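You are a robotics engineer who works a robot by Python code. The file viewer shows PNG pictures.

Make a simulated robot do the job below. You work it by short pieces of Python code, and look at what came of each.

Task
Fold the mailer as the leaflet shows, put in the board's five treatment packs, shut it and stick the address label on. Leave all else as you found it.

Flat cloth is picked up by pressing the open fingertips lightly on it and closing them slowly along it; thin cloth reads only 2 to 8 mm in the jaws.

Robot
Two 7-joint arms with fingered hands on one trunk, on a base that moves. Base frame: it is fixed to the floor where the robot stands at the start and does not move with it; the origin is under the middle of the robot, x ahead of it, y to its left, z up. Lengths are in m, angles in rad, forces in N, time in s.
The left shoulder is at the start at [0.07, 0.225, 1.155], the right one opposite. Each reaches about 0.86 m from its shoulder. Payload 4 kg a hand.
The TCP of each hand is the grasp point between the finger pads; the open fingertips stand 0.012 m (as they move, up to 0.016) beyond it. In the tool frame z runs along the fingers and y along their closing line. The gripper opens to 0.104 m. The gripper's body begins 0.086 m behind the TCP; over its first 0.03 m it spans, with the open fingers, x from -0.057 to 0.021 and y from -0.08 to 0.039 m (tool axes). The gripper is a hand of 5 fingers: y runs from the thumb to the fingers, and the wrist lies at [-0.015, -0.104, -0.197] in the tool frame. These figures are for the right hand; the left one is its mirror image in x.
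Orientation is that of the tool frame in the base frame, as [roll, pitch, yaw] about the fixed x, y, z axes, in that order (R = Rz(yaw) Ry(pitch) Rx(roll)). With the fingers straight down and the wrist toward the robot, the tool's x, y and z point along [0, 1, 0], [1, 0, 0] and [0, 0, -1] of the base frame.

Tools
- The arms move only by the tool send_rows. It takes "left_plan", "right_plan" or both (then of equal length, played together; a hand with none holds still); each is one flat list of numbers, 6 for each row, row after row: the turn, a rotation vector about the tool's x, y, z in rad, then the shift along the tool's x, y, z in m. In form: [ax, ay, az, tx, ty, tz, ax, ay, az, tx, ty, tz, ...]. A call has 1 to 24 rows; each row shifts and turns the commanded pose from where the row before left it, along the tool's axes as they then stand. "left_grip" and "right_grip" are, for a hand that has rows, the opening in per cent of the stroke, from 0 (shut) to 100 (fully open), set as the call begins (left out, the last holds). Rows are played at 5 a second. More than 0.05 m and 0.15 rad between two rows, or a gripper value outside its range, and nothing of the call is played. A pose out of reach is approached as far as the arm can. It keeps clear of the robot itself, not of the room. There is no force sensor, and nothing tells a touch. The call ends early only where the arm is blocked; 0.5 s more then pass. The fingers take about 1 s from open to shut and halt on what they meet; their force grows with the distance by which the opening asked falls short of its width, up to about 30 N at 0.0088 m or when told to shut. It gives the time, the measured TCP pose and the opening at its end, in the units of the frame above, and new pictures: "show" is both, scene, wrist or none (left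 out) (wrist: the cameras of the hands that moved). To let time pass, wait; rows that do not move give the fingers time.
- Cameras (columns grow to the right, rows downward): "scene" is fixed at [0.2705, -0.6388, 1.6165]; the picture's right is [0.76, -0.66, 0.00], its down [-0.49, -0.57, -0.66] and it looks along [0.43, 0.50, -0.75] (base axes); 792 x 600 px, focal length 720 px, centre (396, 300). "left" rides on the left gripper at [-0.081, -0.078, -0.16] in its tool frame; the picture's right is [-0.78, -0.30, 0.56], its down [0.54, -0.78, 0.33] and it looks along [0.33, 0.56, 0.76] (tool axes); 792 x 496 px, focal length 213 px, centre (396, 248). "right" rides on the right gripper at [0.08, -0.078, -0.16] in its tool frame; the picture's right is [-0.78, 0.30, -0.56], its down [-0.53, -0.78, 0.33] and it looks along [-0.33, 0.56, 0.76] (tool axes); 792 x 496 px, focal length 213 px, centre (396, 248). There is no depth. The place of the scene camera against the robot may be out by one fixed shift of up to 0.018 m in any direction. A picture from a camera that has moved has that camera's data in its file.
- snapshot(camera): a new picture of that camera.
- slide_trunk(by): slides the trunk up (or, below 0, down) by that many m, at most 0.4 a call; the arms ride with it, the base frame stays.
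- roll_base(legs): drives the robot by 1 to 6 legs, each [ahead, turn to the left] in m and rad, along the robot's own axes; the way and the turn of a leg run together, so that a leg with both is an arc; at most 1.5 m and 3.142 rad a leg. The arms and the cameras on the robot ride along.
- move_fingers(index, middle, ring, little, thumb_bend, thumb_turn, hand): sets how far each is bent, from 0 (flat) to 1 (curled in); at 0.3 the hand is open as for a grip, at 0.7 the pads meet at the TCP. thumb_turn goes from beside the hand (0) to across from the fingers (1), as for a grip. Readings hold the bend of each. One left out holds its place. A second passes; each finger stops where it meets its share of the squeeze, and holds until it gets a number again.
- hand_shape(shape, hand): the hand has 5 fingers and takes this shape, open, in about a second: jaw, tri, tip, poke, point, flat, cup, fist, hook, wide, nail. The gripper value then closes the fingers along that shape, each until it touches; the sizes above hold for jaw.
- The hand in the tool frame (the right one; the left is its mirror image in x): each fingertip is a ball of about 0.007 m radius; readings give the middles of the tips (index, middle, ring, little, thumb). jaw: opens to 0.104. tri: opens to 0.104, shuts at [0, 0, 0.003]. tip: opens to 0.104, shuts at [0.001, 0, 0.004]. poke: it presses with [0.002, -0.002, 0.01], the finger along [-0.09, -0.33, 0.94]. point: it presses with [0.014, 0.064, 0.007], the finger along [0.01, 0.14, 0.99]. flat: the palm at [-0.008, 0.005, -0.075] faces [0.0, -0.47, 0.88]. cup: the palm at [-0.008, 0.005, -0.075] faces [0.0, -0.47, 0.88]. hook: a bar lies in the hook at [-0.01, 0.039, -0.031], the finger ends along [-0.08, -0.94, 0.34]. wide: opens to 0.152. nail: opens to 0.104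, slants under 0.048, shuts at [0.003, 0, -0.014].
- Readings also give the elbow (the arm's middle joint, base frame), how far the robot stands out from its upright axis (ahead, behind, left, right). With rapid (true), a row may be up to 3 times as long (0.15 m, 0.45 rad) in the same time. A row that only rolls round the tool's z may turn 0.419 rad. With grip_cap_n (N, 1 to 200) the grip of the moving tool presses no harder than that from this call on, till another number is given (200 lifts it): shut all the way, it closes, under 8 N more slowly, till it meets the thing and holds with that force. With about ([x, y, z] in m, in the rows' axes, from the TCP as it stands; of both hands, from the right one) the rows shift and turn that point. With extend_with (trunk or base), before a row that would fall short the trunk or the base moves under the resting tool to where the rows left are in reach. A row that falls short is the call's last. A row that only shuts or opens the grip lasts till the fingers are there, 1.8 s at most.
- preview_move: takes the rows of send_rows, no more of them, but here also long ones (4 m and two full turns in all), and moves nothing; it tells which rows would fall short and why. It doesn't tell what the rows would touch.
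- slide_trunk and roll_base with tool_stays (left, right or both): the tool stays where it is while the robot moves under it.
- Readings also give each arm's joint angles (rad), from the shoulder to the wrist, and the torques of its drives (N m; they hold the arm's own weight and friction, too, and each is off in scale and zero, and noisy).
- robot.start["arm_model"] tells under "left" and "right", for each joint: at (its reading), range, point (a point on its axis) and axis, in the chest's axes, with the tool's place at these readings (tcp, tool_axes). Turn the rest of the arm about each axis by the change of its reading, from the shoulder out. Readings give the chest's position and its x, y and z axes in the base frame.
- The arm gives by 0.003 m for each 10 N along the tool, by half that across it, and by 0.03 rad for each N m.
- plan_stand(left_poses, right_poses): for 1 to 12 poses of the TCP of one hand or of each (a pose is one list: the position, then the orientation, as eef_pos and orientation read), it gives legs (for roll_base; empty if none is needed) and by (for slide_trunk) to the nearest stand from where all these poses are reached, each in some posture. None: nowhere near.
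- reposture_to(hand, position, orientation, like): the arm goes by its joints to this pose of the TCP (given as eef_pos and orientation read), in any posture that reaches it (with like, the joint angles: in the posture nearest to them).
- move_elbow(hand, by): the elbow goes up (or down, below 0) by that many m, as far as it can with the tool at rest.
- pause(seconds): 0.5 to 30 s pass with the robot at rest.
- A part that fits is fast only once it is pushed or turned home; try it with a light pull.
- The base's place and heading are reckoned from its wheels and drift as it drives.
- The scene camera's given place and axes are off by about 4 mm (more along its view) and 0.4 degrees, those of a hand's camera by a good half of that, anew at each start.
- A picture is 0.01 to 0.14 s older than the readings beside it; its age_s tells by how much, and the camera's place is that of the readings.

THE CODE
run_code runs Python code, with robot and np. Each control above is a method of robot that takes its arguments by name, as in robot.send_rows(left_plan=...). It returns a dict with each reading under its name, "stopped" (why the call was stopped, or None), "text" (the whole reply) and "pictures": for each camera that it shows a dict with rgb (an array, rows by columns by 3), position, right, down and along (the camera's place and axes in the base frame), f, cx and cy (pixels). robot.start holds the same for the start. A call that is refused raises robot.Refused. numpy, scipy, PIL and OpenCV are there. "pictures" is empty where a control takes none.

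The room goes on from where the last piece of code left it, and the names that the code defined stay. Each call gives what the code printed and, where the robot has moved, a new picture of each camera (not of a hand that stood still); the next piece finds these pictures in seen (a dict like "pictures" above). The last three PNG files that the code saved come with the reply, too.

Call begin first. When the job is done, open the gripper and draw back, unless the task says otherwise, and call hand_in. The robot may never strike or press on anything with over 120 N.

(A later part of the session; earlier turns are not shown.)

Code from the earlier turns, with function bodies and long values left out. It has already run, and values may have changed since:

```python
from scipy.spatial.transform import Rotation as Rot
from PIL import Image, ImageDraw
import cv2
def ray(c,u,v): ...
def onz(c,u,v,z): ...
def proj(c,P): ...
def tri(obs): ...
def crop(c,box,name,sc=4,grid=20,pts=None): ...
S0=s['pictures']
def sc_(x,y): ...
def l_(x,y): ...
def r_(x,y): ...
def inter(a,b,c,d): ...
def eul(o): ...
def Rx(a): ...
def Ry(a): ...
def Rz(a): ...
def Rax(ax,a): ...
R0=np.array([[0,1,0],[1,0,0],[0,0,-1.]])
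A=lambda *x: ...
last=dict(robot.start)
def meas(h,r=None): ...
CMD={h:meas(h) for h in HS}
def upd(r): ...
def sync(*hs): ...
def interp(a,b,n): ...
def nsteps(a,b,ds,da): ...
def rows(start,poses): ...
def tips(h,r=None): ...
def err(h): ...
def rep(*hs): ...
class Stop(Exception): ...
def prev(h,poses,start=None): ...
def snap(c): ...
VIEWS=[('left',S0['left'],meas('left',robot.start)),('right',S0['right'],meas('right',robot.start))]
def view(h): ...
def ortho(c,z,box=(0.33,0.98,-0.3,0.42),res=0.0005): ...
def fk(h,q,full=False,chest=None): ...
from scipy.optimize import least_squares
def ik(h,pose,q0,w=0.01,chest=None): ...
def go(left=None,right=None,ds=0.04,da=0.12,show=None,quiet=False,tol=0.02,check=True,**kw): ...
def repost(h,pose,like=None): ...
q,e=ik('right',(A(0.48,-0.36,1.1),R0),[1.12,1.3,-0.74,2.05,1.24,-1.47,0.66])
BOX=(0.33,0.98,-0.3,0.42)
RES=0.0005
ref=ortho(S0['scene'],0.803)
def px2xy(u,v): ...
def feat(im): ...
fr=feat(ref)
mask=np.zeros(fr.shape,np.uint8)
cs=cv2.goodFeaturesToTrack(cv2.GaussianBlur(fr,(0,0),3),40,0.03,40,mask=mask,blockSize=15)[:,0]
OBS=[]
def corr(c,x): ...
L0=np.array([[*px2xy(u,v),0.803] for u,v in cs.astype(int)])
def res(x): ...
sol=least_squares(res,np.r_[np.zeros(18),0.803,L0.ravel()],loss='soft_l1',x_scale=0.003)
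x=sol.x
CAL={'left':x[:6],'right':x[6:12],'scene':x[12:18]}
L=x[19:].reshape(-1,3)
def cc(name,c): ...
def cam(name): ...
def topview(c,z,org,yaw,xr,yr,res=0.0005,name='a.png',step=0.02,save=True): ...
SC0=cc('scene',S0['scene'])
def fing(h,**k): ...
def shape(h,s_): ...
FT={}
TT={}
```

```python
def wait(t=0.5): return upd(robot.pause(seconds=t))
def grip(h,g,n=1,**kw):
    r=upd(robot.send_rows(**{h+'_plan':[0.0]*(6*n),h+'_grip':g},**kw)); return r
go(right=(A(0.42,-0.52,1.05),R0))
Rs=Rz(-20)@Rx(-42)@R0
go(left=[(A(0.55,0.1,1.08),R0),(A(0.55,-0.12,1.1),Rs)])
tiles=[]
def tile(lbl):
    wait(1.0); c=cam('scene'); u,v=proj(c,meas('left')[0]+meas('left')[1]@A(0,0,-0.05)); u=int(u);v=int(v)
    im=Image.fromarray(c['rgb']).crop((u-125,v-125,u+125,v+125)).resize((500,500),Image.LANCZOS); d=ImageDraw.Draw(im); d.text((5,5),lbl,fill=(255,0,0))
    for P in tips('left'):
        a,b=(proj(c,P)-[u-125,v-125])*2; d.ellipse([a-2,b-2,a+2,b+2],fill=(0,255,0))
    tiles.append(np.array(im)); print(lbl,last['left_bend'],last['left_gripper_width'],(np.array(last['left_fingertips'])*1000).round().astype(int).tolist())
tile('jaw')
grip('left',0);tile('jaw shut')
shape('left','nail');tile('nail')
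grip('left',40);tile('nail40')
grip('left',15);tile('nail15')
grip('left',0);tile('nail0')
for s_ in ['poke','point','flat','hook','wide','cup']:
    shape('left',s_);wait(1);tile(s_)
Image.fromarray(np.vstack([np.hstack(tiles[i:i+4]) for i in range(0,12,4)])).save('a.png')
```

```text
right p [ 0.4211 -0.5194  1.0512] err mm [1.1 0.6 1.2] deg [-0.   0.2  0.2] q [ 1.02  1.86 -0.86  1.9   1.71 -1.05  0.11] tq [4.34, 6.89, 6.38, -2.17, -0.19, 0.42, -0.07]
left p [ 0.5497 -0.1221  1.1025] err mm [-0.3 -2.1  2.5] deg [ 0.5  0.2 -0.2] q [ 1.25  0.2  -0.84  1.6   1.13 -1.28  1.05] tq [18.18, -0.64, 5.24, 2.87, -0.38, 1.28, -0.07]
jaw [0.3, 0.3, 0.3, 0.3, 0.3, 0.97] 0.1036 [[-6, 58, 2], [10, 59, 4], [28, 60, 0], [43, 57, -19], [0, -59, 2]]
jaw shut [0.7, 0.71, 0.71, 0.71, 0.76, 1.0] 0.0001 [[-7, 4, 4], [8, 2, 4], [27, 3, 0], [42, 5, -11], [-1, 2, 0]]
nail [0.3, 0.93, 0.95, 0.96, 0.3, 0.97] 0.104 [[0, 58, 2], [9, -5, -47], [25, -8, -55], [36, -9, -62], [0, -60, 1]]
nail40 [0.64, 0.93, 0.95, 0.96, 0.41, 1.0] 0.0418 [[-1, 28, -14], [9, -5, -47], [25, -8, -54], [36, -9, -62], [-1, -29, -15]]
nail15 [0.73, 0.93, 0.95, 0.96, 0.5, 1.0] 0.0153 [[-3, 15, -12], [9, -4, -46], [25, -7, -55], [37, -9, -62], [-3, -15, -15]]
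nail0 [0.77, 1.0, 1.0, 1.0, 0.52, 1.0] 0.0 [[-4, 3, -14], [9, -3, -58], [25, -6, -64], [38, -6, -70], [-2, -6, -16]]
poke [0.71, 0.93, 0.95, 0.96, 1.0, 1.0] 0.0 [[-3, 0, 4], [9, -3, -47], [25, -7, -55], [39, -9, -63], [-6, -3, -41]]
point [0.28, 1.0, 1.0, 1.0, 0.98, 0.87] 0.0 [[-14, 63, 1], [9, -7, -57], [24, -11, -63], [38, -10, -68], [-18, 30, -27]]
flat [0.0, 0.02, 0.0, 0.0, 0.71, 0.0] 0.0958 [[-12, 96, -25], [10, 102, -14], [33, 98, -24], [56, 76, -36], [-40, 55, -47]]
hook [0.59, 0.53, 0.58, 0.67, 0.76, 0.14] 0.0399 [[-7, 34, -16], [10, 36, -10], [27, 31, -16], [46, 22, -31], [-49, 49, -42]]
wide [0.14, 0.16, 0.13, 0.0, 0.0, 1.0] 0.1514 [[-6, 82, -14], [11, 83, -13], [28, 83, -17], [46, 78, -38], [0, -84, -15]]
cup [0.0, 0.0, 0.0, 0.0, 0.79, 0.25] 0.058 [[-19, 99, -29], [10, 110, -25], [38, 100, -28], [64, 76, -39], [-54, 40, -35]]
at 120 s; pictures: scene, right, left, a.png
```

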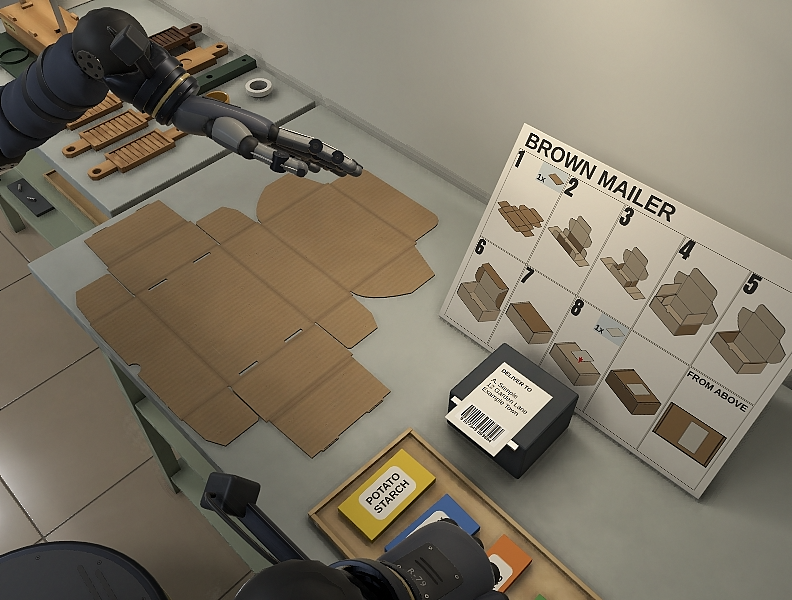

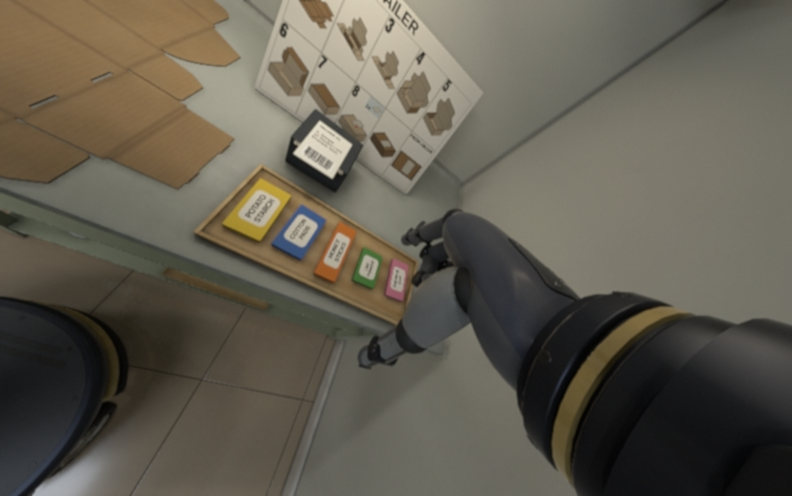

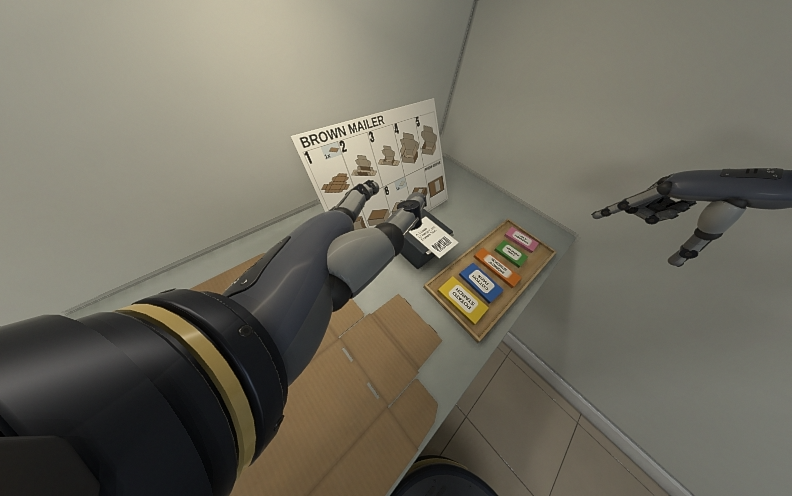

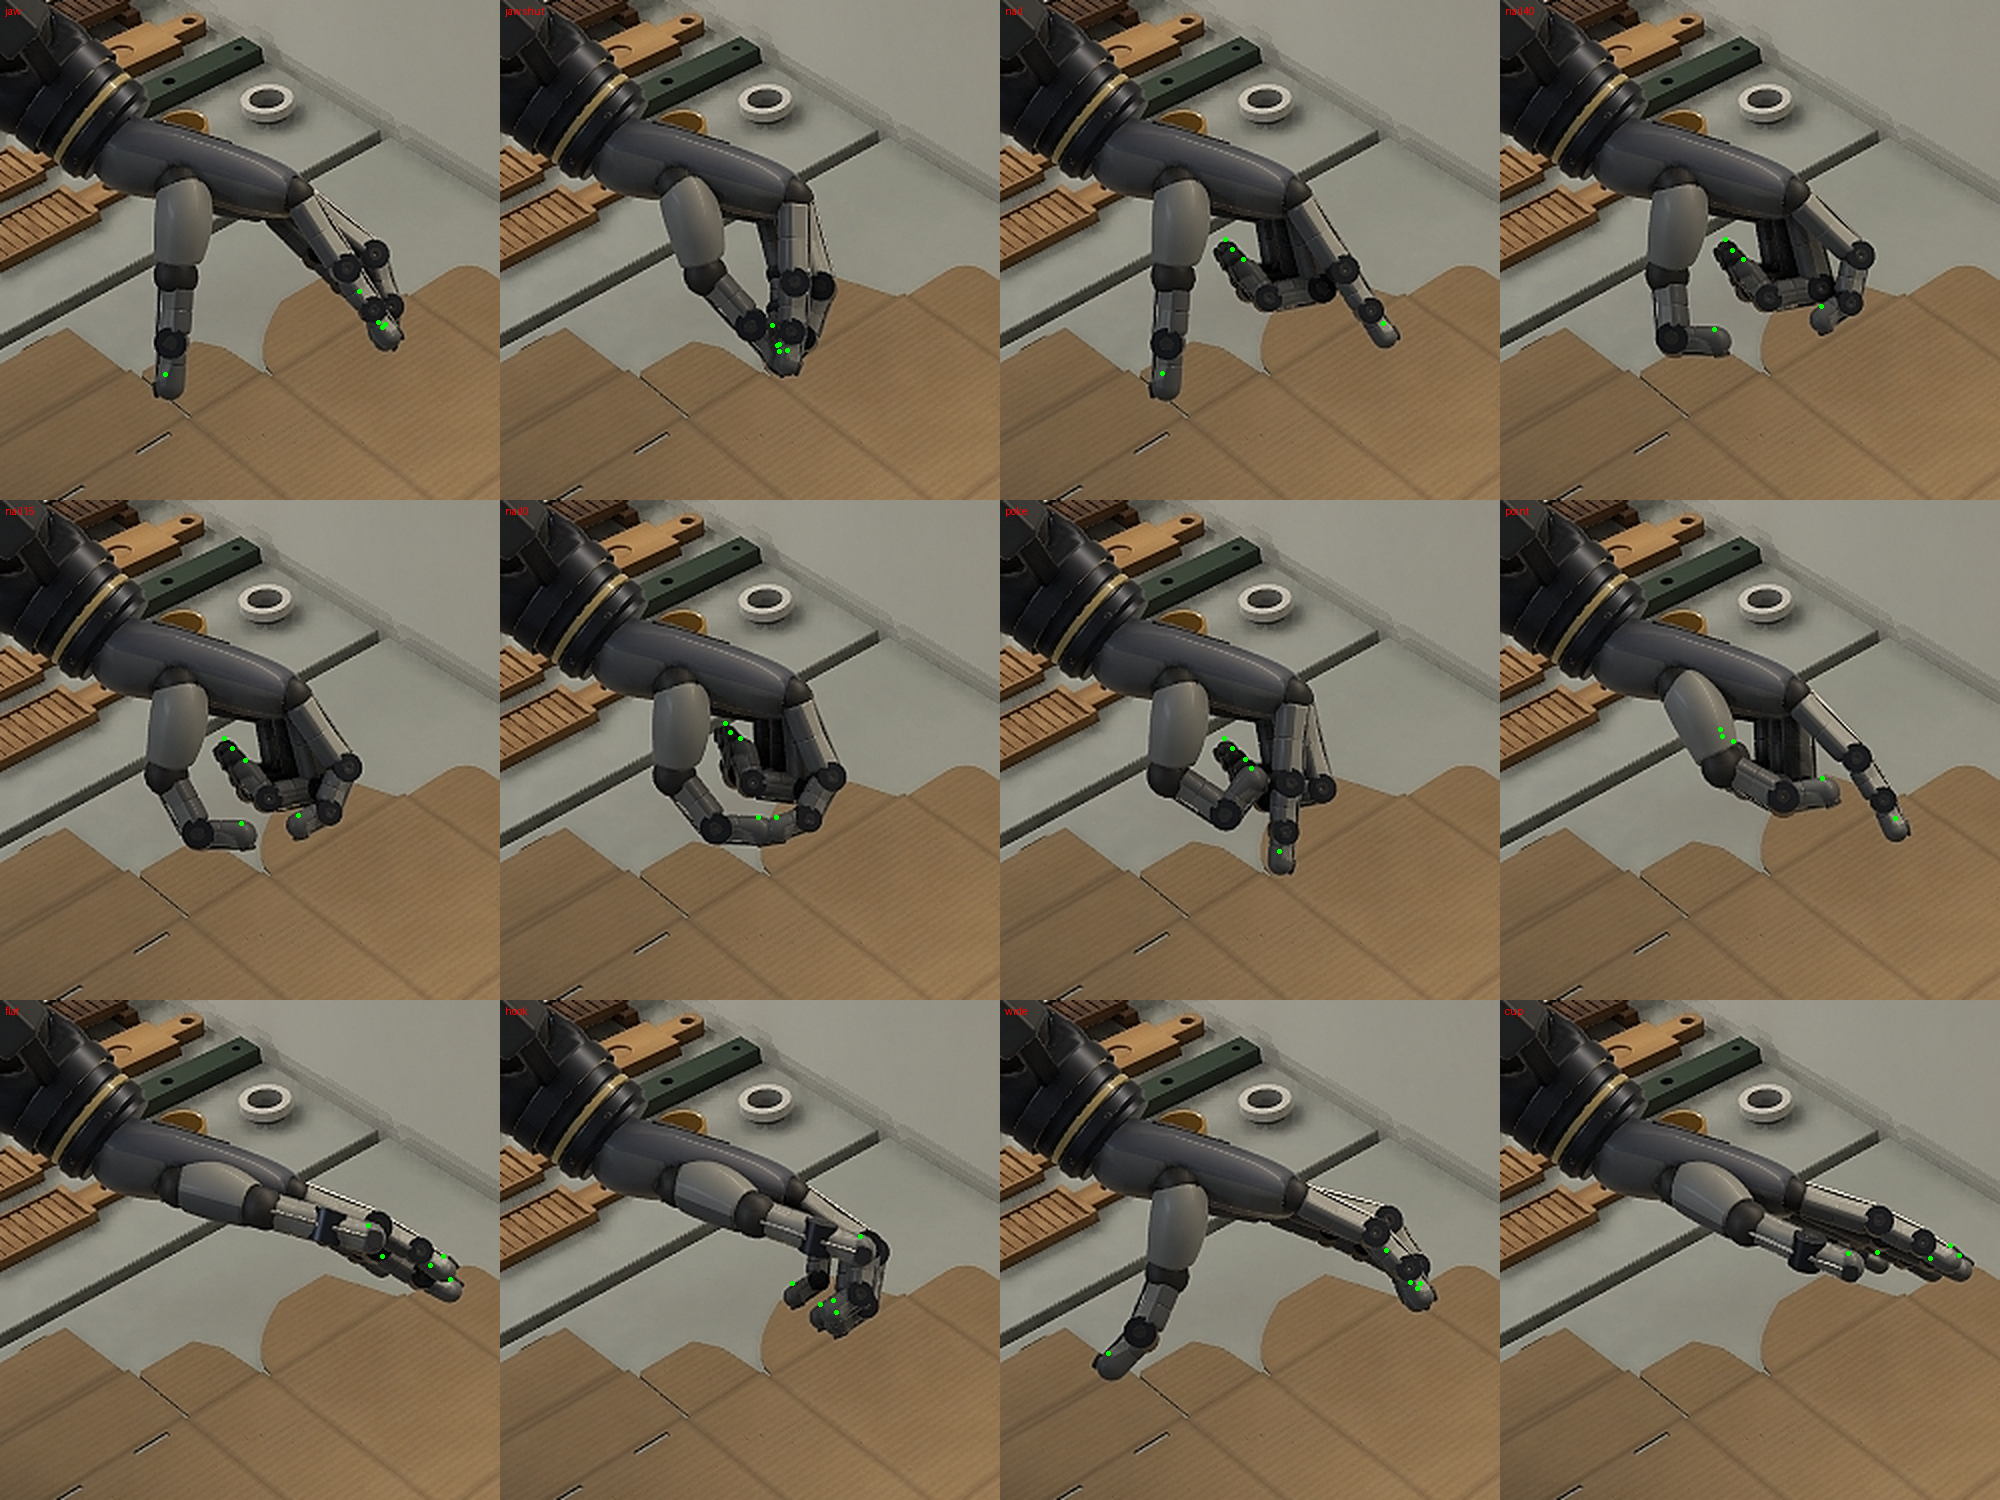

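```python
TO=A(0.541,0.045,0.796); TY=4.9
def Tp(x,y,z): return TO+Rz(TY)@A(x,y,z)
def Ti(P): return (np.array(P)-TO)@Rz(TY)
def TR(R): return Rz(TY)@R
def ttips(h): return (Ti(tips(h))*1000).round(1)
shape('left','jaw')
RL=TR(Rz(-70)@R0)
go(left=[(A(0.55,0.05,1.05),R0),(Tp(0.02,0.04,0.08),RL)])
go(left=(Tp(0.02,0.04,0.025),RL),ds=0.02); wait(1)
print(ttips('left').tolist())
for z in [0.018,0.015,0.013,0.011,0.009,0.007]:
    go(left=(Tp(0.02,0.04,z),RL),quiet=True); wait(0.5)
    print(z,err('left')[0].round(1),ttips('left')[:,2],last['left_joint torques'],last['left_bend'])
    if err('left')[0][2]>2.5: break
```

```text
left p [0.557  0.0861 0.8776] err mm [-0.5 -0.5  1.6] deg [ 0.1  0.1 -0.1] q [ 1.1   0.66 -1.15  1.64  1.38 -1.09 -0.29] tq [17.43, 2.62, 6.53, 3.14, -0.1, 0.98, 0.02]
left p [0.5578 0.0864 0.8232] err mm [ 0.3 -0.2  2.2] deg [0.1 0.1 0. ] q [ 1.01  0.64 -1.17  1.58  1.34 -1.   -0.35] tq [16.21, 1.59, 5.84, 3.16, -0.08, 1.01, -0.07]
[[34.7, -16.6, 23.9], [51.5, -11.9, 23.0], [66.6, -7.3, 26.6], [79.9, 1.5, 46.2], [0.2, 96.2, 25.3]]
0.018 [ 2.5 -1.1  2.7] [17.5 16.6 20.2 39.8 18.9] [16.98, 1.75, 6.02, 3.21, 0.03, 0.93, -0.03] [0.32, 0.3, 0.3, 0.31, 0.3, 0.97]
at 131 s; pictures: scene, left
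```

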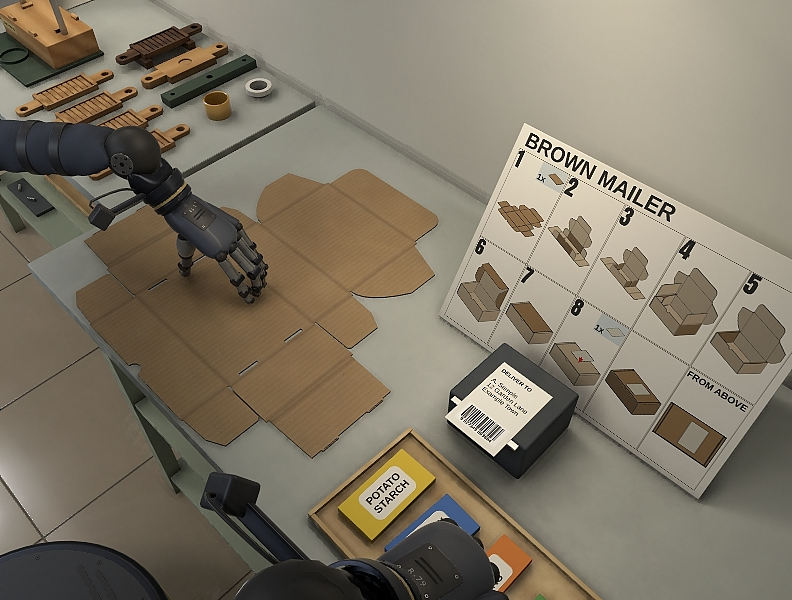

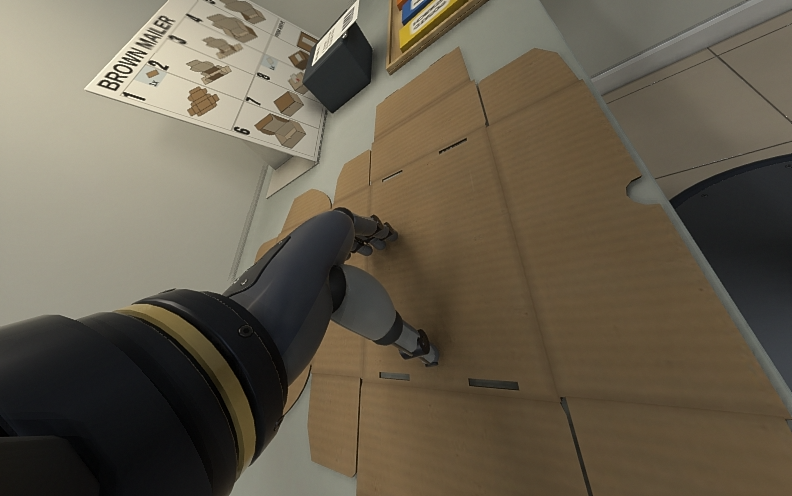

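```python
for z in [0.014,0.011,0.009,0.007,0.005,0.003,0.001]:
    go(left=(Tp(0.02,0.04,z),RL),quiet=True); wait(0.5)
    print(z,err('left')[0].round(1),err('left')[1].round(1),ttips('left')[:,2],last['left_joint torques'],last['left_bend'])
    if err('left')[0][2]>4.5: break
```

```text
0.014 [-0.5 -0.4  4.1] [-0.1 -0.2  0.1] [15.2 14.3 18.  37.5 16. ] [15.6, 2.78, 5.0, 2.48, -0.1, 0.58, 0.01] [0.32, 0.3, 0.3, 0.31, 0.3, 0.97]
0.011 [ 0.4 -1.2  6.6] [-0.7 -0.7  0.1] [15.4 14.9 18.3 37.8 14.7] [13.08, 2.4, 3.06, 2.32, -0.18, 0.26, -0.03] [0.32, 0.31, 0.3, 0.31, 0.3, 0.97]
at 135 s; pictures: scene
```

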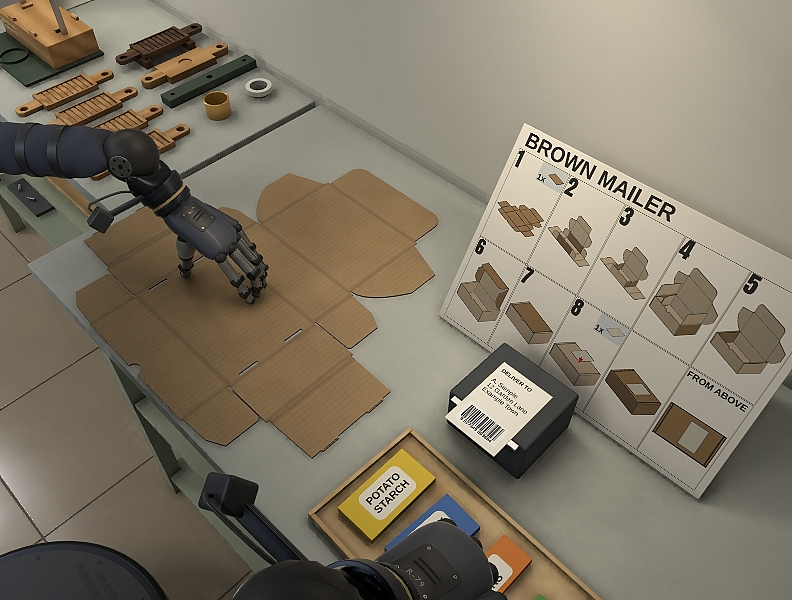

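```python
cl=snap('left'); cs_=snap('scene'); cr=snap('right')
crop(cl,(340,190,500,390),'a.png',6,pts=tips('left'))
crop(cc('scene',cs_),(160,220,290,320),'b.png',8,pts=tips('left'))
crop(cr,(330,190,480,390),'c.png',5,pts=tips('right'))
print(proj(cl,tips('left')),proj(cc('left',cl),tips('left')),proj(cs_,tips('left')),proj(cc('scene',cs_),tips('left')))
```

```text
[[388.8462 236.759 ]
 [377.3646 245.5804]
 [363.687  251.0647]
 [340.9733 255.8843]
 [425.7275 358.9028]] [[388.4796 234.8278]
 [376.9254 243.7942]
 [363.1494 249.3866]
 [340.2258 254.2456]
 [426.0854 357.627 ]] [[256.733  298.8549]
 [262.5099 291.4748]
 [269.1254 282.9943]
 [270.3102 266.4798]
 [192.8904 272.9796]] [[247.8346 297.0182]
 [253.7787 289.6347]
 [260.5464 281.1406]
 [261.8098 264.4975]
 [183.8861 270.6531]]
at 137 s; pictures: a.png, b.png, c.png
```

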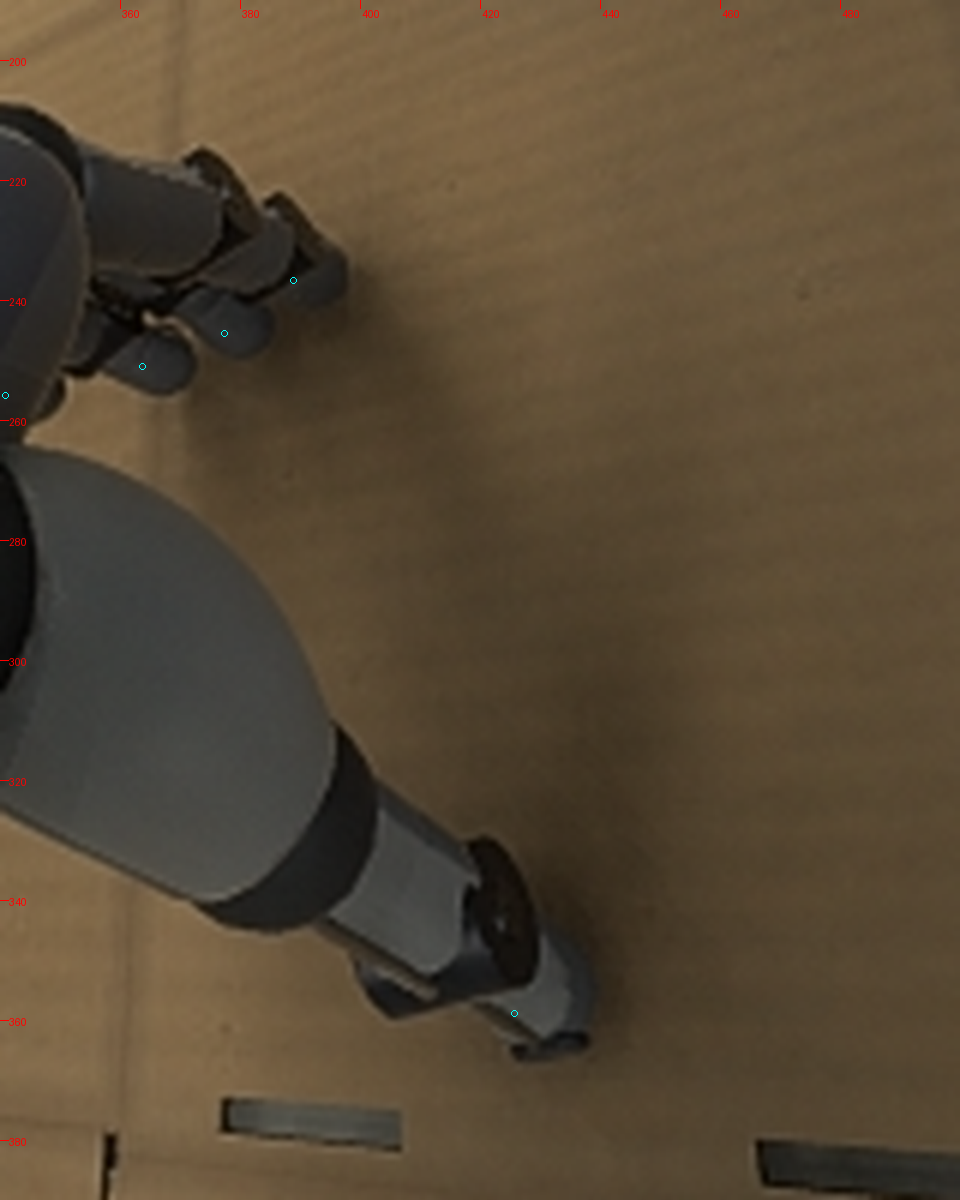

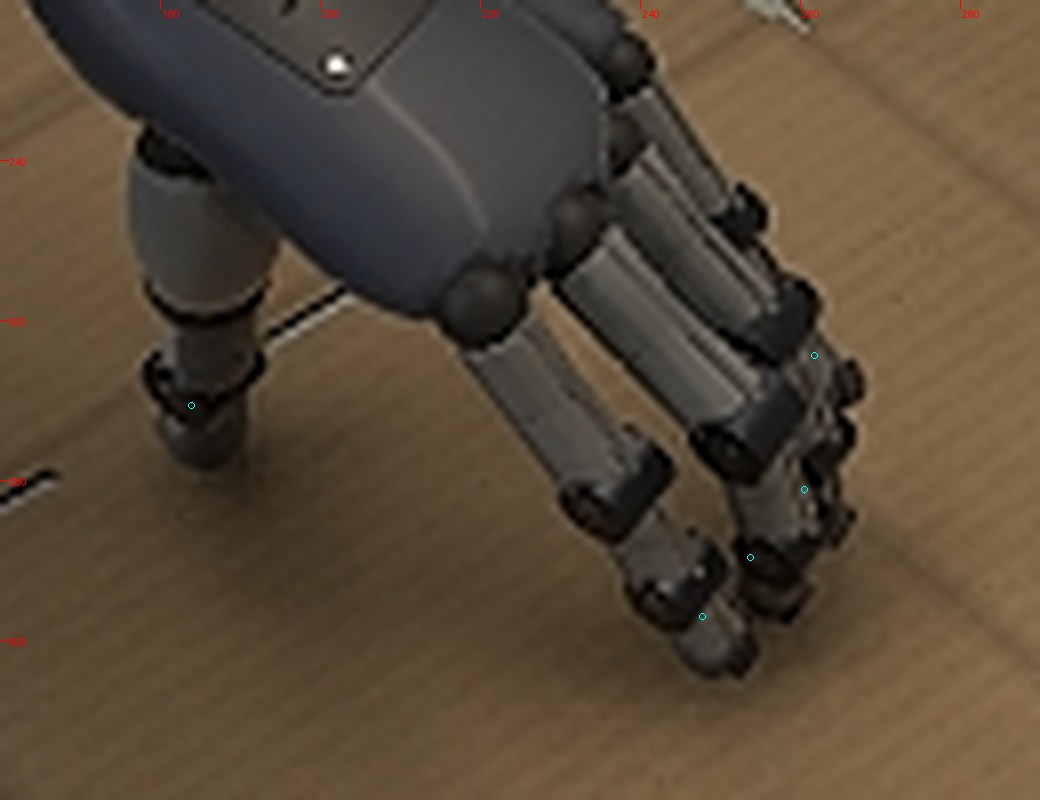

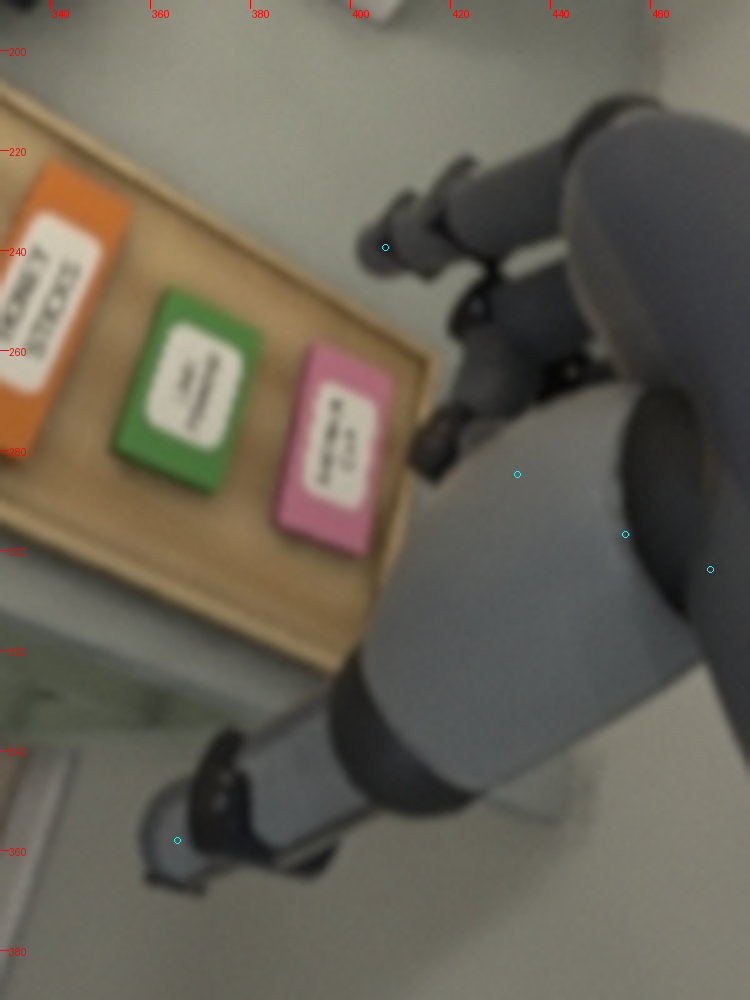

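```python
EXTRA=[('scene',cs_,tips('left')[0],(249.0,299.8)),('scene',cs_,tips('left')[4],(185.3,273.2)),
('left',cl,tips('left')[0],(390.5,235.5)),('left',cl,tips('left')[1],(378.8,243.0)),('left',cl,tips('left')[2],(366,249.5)),('left',cl,tips('left')[4],(429.5,356.5)),
('right',cr,tips('right')[0],(408,239)),('right',cr,tips('right')[4],(366.5,357))]
VIEWS.append(('left',cl,meas('left'))); vi=len(VIEWS)-1
o=ortho(cl,0.803); fo=feat(o); n=0
for li,(u,v) in enumerate(cs.astype(int)):
    w=30;sr=36
    if v-w-sr<0 or v+w+sr>=fo.shape[0] or u-w-sr<0 or u+w+sr>=fo.shape[1]: continue
    m=cv2.matchTemplate(fo[v-w-sr:v+w+sr+1,u-w-sr:u+w+sr+1],fr[v-w:v+w+1,u-w:u+w+1],cv2.TM_CCOEFF_NORMED)
    _,mx,_,(a,b)=cv2.minMaxLoc(m)
    if mx>0.9 and 0<a<2*sr and 0<b<2*sr and o[v+b-sr-w:v+b-sr+w,u+a-sr-w:u+a-sr+w].sum(2).min()>20:
        OBS.append((vi,li,proj(cl,[*px2xy(u+a-sr,v+b-sr),0.803])));n+=1
print(n)
def res2(x,wz):
    cal={'left':x[:6],'right':x[6:12],'scene':x[12:18]}
    return np.r_[res(x),np.concatenate([(proj(corr(c,cal[h]),P)-uv)/0.4 for h,c,P,uv in EXTRA]),(x[18]-0.8035)*wz]
for wz in (0,3000):
    sol=least_squares(res2,x,args=(wz,),loss='soft_l1',x_scale=0.003); x2=sol.x
    print(x2[:19],np.median(abs(sol.fun)),sol.cost,sol.fun[-17:].round(1))
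```

```text
20
[-0.0018  0.0011 -0.001  -0.0009  0.0001  0.0021 -0.0024  0.0008 -0.0022 -0.0038  0.008   0.0052  0.0102 -0.0013  0.0044 -0.      0.0013 -0.0057  0.7995] 0.4437245412422423 308.7749953032055 [-1.8 -2.3 -2.  -1.7  0.   0.1  0.6  3.4 -1.5  0.9 -3.6 -0.4 -1.  -2.7  3.7 -5.1 -0. ]
[-0.0019  0.0011 -0.0015 -0.0007 -0.0002  0.0022 -0.0023  0.0006 -0.0027 -0.0035  0.0083  0.0053  0.0102 -0.0013  0.0041  0.0004  0.0013 -0.0058  0.8005] 0.44872834157018815 318.4164537452454 [-1.6 -1.6 -1.7 -1.1  0.5  0.4  1.2  3.7 -0.8  1.2 -3.1 -0.8 -1.6 -2.2  3.2 -5.3 -9.1]
at 137 s; pictures: none, as the robot has not moved
```

```python
x=x2; CAL={'left':x[:6],'right':x[6:12],'scene':x[12:18]}
def mir(pl): return [(a,-b) for a,b in pl]
ear=[(79,115),(79,183),(83,187),(136,187),(149,163),(152,115)]
PAN={ # name:(parent, hinge point, hinge axis (positive = fold up/in), polygon)
'base':(None,None,None,[(-76.5,-118),(76.5,-118),(76.5,118),(-76.5,118)]),
'F':('base',(-76.5,0),(0,1),[(-76.5,-115),(-154.5,-115),(-154.5,-11),(-144,0),(-154.5,11),(-154.5,115),(-76.5,115)]),
'B':('base',(76.5,0),(0,-1),[(76.5,-115),(154,-115),(154,115),(76.5,115)]),
'lid':('B',(154,0),(0,-1),[(154,-107),(304,-107),(304,107),(154,107)]),
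'tuck':('lid',(304,0),(0,-1),[(304,-102),(360,-102),(371,-97),(376,-86),(376,86),(371,97),(360,102),(304,102)])}
for n_,sg in (('L',1),('R',-1)):
    f_=(lambda p:p) if sg>0 else mir
    PAN['eF'+n_]=('F',(0,115*sg),(sg,0),f_([(-a,b) for a,b in ear]))
    PAN['eB'+n_]=('B',(0,115*sg),(sg,0),f_(ear))
    PAN['d'+n_]=('lid',(0,107*sg),(sg,0),f_([(157,107),(159,120),(175,145),(195,161),(220,176),(274,176),(297,107)]))
    PAN['S'+n_]=('base',(0,118*sg),(sg,0),f_([(-77.5,118),(77.5,118),(77.5,196),(-77.5,196)]))
    PAN['T'+n_]=('S'+n_,(0,196*sg),(sg,0),f_([(-74,196),(74,196),(74,202),(-74,202)]))
    PAN['I'+n_]=('T'+n_,(0,202*sg),(sg,0),f_([(-74,202),(74,202),(70.5,278),(-70.5,278)]))
ST={'x':0.001,'y':0.0,'yaw':0.0,'z':0.0,'rx':0.0,'ry':0.0}; ST.update({k:0.0 for k in PAN if k!='base'})
def ptf(n,st):
    if n=='base': return Rz(TY+st['yaw'])@Ry(st['ry'])@Rx(st['rx']),Tp(st['x'],st['y'],st['z'])
    par,hp,ax,_=PAN[n]; R,t=ptf(par,st); Q=Rax([*ax,0],st[n]); p=A(*hp,0)/1000
    return R@Q,t+R@(p-Q@p)
def ppt(n,a,b,c=0,st=None):
    R,t=ptf(n,st or ST); return t+R@A(a,b,c)/1000
def poly(n,st): R,t=ptf(n,st); return t+np.array([[a,b,0] for a,b in PAN[n][3]])@R.T/1000
def over(c,box,name,sc=3,st=None,only=None,pts=None):
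    crop(c,box,name,sc,pts=pts); im=Image.open(name); d=ImageDraw.Draw(im); st=st or ST
    for n in (only or PAN):
        P=poly(n,st)
        for a,b in zip(P,np.roll(P,-1,0)):
            if min((a-c['position'])@c['along'],(b-c['position'])@c['along'])>0.01:
                d.line([tuple((proj(c,a)-box[:2])*sc),tuple((proj(c,b)-box[:2])*sc)],fill=(0,255,0),width=1)
    im.save(name)
TO=A(0.541,0.045,0.8005)
def fitst(obs,keys,st=None):
    """obs: (cam, panel, a, b, u, v)"""
    st=dict(st or ST); sc=np.array([0.001 if k in 'xyz' else 1. for k in keys])
    def f(z):
        s2=dict(st); s2.update({k:st[k]+z[i]*sc[i] for i,k in enumerate(keys)})
        return np.r_[np.concatenate([proj(c,ppt(n,a,b,st=s2))-[u,v] for c,n,a,b,u,v in obs]),z*0.002]
    so=least_squares(f,np.zeros(len(keys))); st.update({k:float(st[k]+so.x[i]*sc[i]) for i,k in enumerate(keys)})
    print({k:round(st[k],4 if k in 'xyz' else 1) for k in keys},'res',so.fun[:-len(keys)].round(1)); return st
SC0=cc('scene',S0['scene'])
o_=lambda n,a,b,x_,y_:(SC0,n,a,b,60+x_/4,150+y_/4)
st=fitst([o_('IR',70.5,-278,1323,964),o_('IR',-70.5,-278,1009,1229),o_('IL',-70.5,278,97,364),o_('IL',70.5,278,394,199),o_('dR',274,-176,1500,497),o_('dL',274,176,916,93),o_('eFR',-136,-187,664,1181)],['x','y','yaw'])
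TO=Tp(st['x'],st['y'],0); TY+=st['yaw']; ST.update(x=0.,y=0.); print(TO,TY)
over(cam('scene'),(60,150,460,470),'a.png',3); over(cam('left'),(300,0,792,496),'b.png',2)
```

```text
{'x': 0.0015, 'y': 0.0011, 'yaw': 0.0} res [-0.2 -0.3 -0.2  0.2 -0.4  0.   0.1  0.2  0.8 -0.2 -0.  -0.6  0.   0.2]
[0.5424 0.0463 0.8005] 4.912391303203008
at 141 s; pictures: a.png, b.png
```

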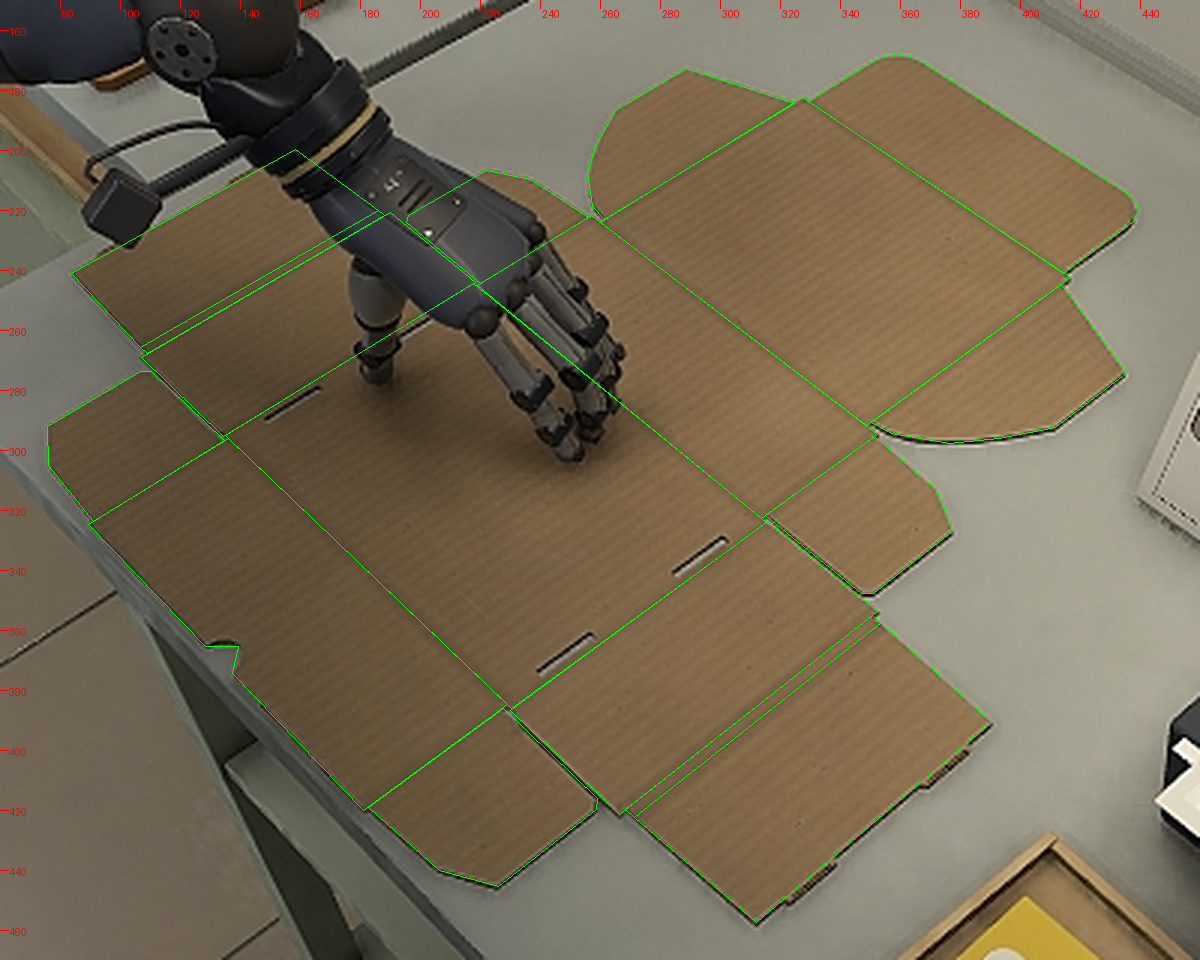

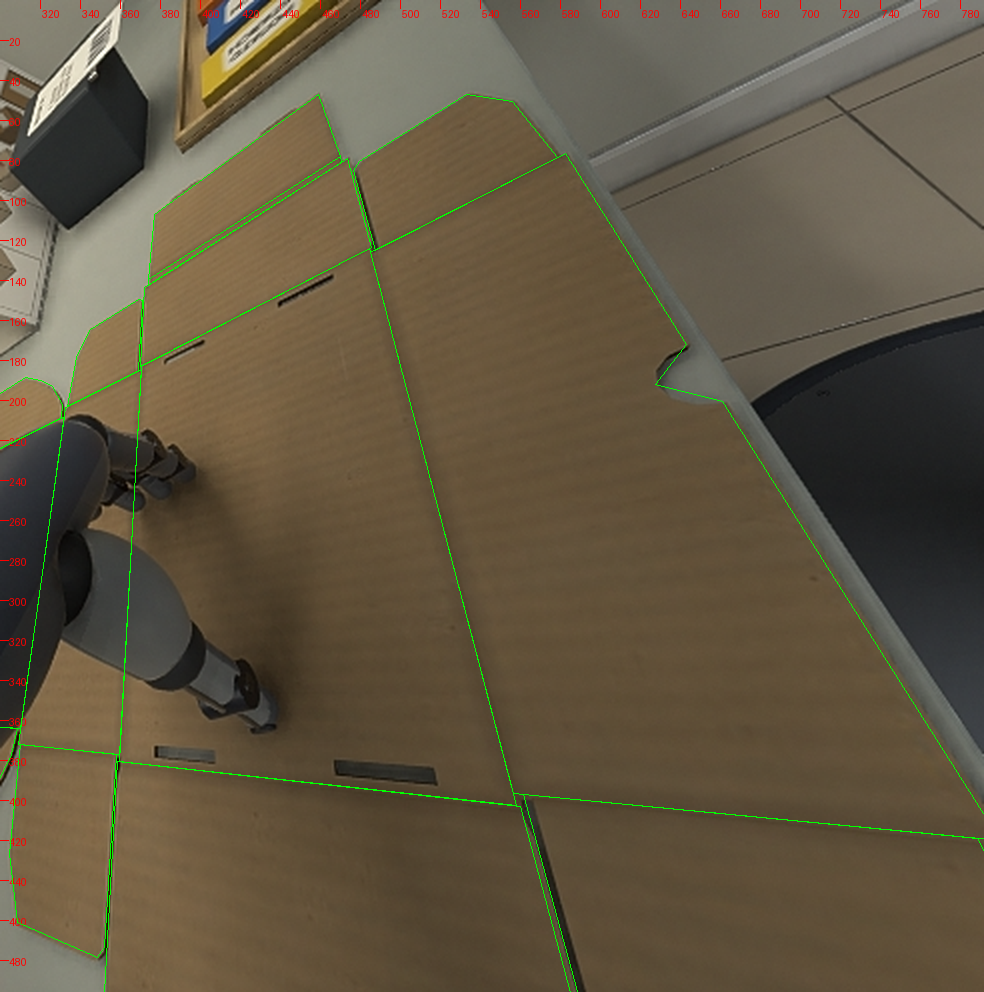

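```python
p,R=CMD['left']
go(left=(p+Rz(TY)@A(-0.03,0,0),R),ds=0.005)
def thumbhook(h,b=0.05):
    shape(h,'nail'); grip(h,40); wait(1.0); fing(h,index=b,middle=b,ring=b,little=b); wait(2.0); print(last[h+'_bend'],last[h+'_fingertips'])
thumbhook('right')
RR=TR(Ry(-15)@R0)
def at(h,i,P,R): return (np.array(P)-R@np.array(last[h+'_fingertips'][i]),R)
go(right=[(A(0.42,-0.3,1.0),R0),at('right',4,Tp(-0.21,-0.085,0.06),RR)])
ST['x']=-0.03
over(cam('scene'),(30,150,460,520),'a.png',3)
```

```text
left p [0.5294 0.0831 0.8132] err mm [ 1.8 -0.9  6.2] deg [-0.8 -0.7  0. ] q [ 0.97  0.69 -1.2   1.7   1.28 -0.95 -0.27] tq [11.07, 3.5, 2.76, 2.66, -0.03, -0.71, -0.08]
[0.05, 0.18, 0.23, 0.32, 0.41, 1.0] [[0.0113, 0.0914, -0.0189], [-0.0095, 0.0804, -0.0051], [-0.0307, 0.0705, -0.0104], [-0.047, 0.0575, -0.0253], [0.0008, -0.0281, -0.0153]]
PREVIEW chunk 0 of 14 right hand would fall short: row 8, 9, 10, 11, 12, 13, 14 (row 8: joint 4 at its end (1 is at the shoulder); short by 0.026 m and 0.017 rad; another posture of the arm reaches the last pose; with extend_with the robot looks for a place from which the rows are in reach)
right fingertips at the last pose, as now bent (base frame): [[0.453, -0.036, 0.895], [0.448, -0.058, 0.879], [0.439, -0.079, 0.881], [0.424, -0.097, 0.892], [0.34, -0.056, 0.86]]
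Traceback (most recent call last):
  File "code18", line 9, in <module>
    go(right=[(A(0.42,-0.3,1.0),R0),at('right',4,Tp(-0.21,-0.085,0.06),RR)])
    ~~^^^^^^^^^^^^^^^^^^^^^^^^^^^^^^^^^^^^^^^^^^^^^^^^^^^^^^^^^^^^^^^^^^^^^^
  File "code8", line 37, in go
    print('PREVIEW chunk',k,'of',N,t); raise Stop('preview')
                                       ^^^^^^^^^^^^^^^^^^^^^
Stop: preview
at 152 s; pictures: scene, right, left
```

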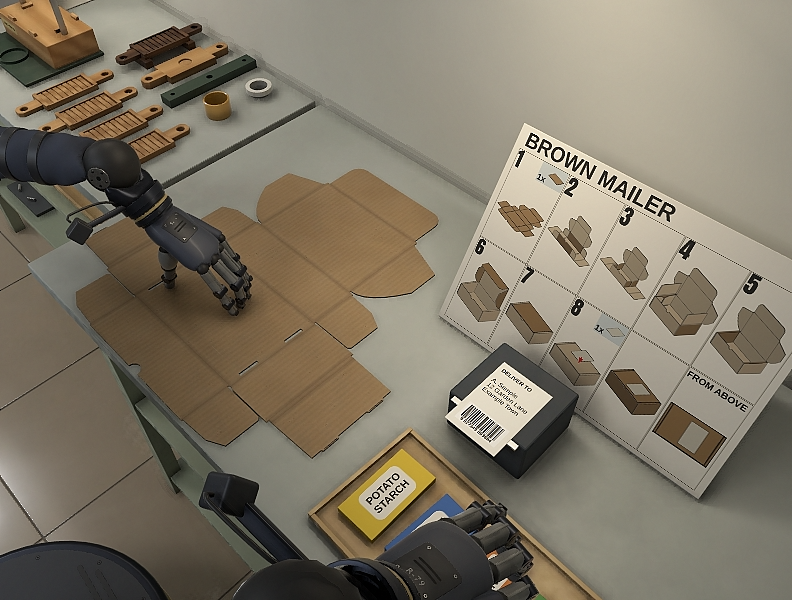

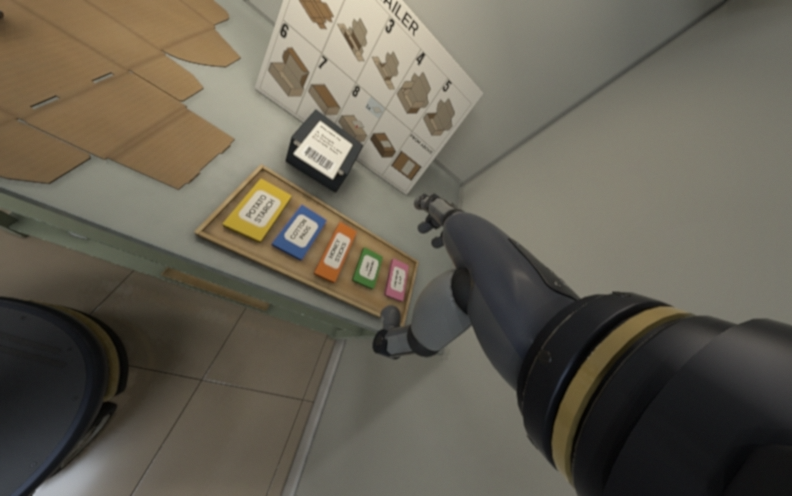

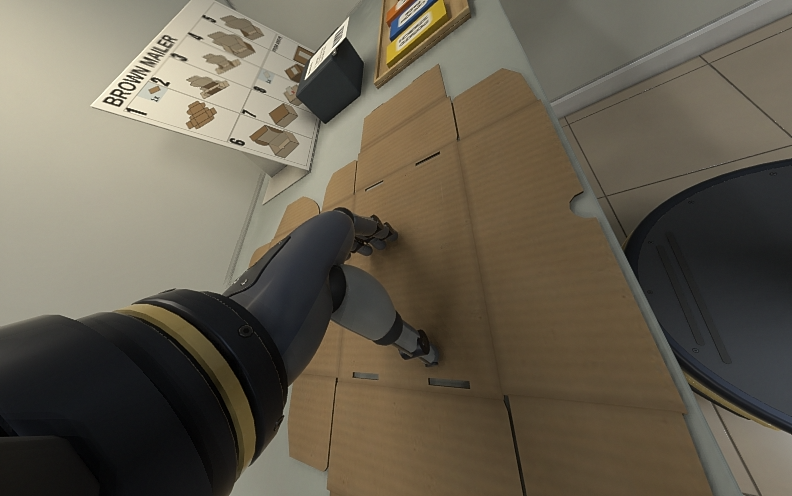

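```python
ST['x']=0.0
p,R=CMD['left']
go(left=(p+A(0,0,0.03),R))
r=upd(robot.slide_trunk(by=0.12)); sync(); print(r['chest position'])
print(last['right_bend'])
fing('right',index=0.05,middle=0.05,ring=0.05,little=0.05); wait(1); print(last['right_bend'],last['right_fingertips'])
grip('left',45); 
RL=TR(Rz(-80)@R0)
go(left=(Tp(0.015,0.075,0.03),RL)); print(ttips('left').tolist())
go(right=[(A(0.45,-0.35,1.0),R0),at('right',4,Tp(-0.19,-0.085,0.08),RR)])
```

```text
left p [0.5278 0.0833 0.8389] err mm [ 0.2 -0.7  1.9] deg [ 0.   0.2 -0.1] q [ 1.01  0.7  -1.18  1.73  1.31 -1.02 -0.24] tq [16.65, 1.53, 6.33, 2.58, 0.0, 0.87, -0.13]
[0.0002, -0.0003, 1.2746]
[0.05, 0.05, 0.05, 0.05, 0.4, 1.0]
[0.05, 0.05, 0.05, 0.05, 0.4, 1.0] [[0.0113, 0.0914, -0.0189], [-0.0108, 0.0986, -0.0126], [-0.0319, 0.0921, -0.0174], [-0.0521, 0.074, -0.033], [0.0008, -0.0281, -0.0153]]
left p [0.55   0.122  0.8296] err mm [-0.9 -0.3 -0.9] deg [-0.  -0.  -0.1] q [ 0.86  0.61 -1.19  1.32  1.52 -0.9  -0.87] tq [17.13, 2.9, 5.8, 4.14, 0.16, 0.63, -0.01]
[[13.6, 44.5, 24.9], [30.1, 45.9, 25.2], [46.2, 48.8, 28.8], [60.9, 49.1, 40.7], [9.7, 104.7, 26.6]]
right p [ 0.3964 -0.0531  0.8766] err mm [ 5.  -0.3  3.6] deg [-0.1 -0.3 -0.1] q [ 0.52  0.58 -1.44  2.19 -0.32 -1.51  1.41] tq [8.58, 1.22, 2.92, 4.25, -0.98, 0.03, -0.08]
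at 164 s; pictures: scene, right, left
```

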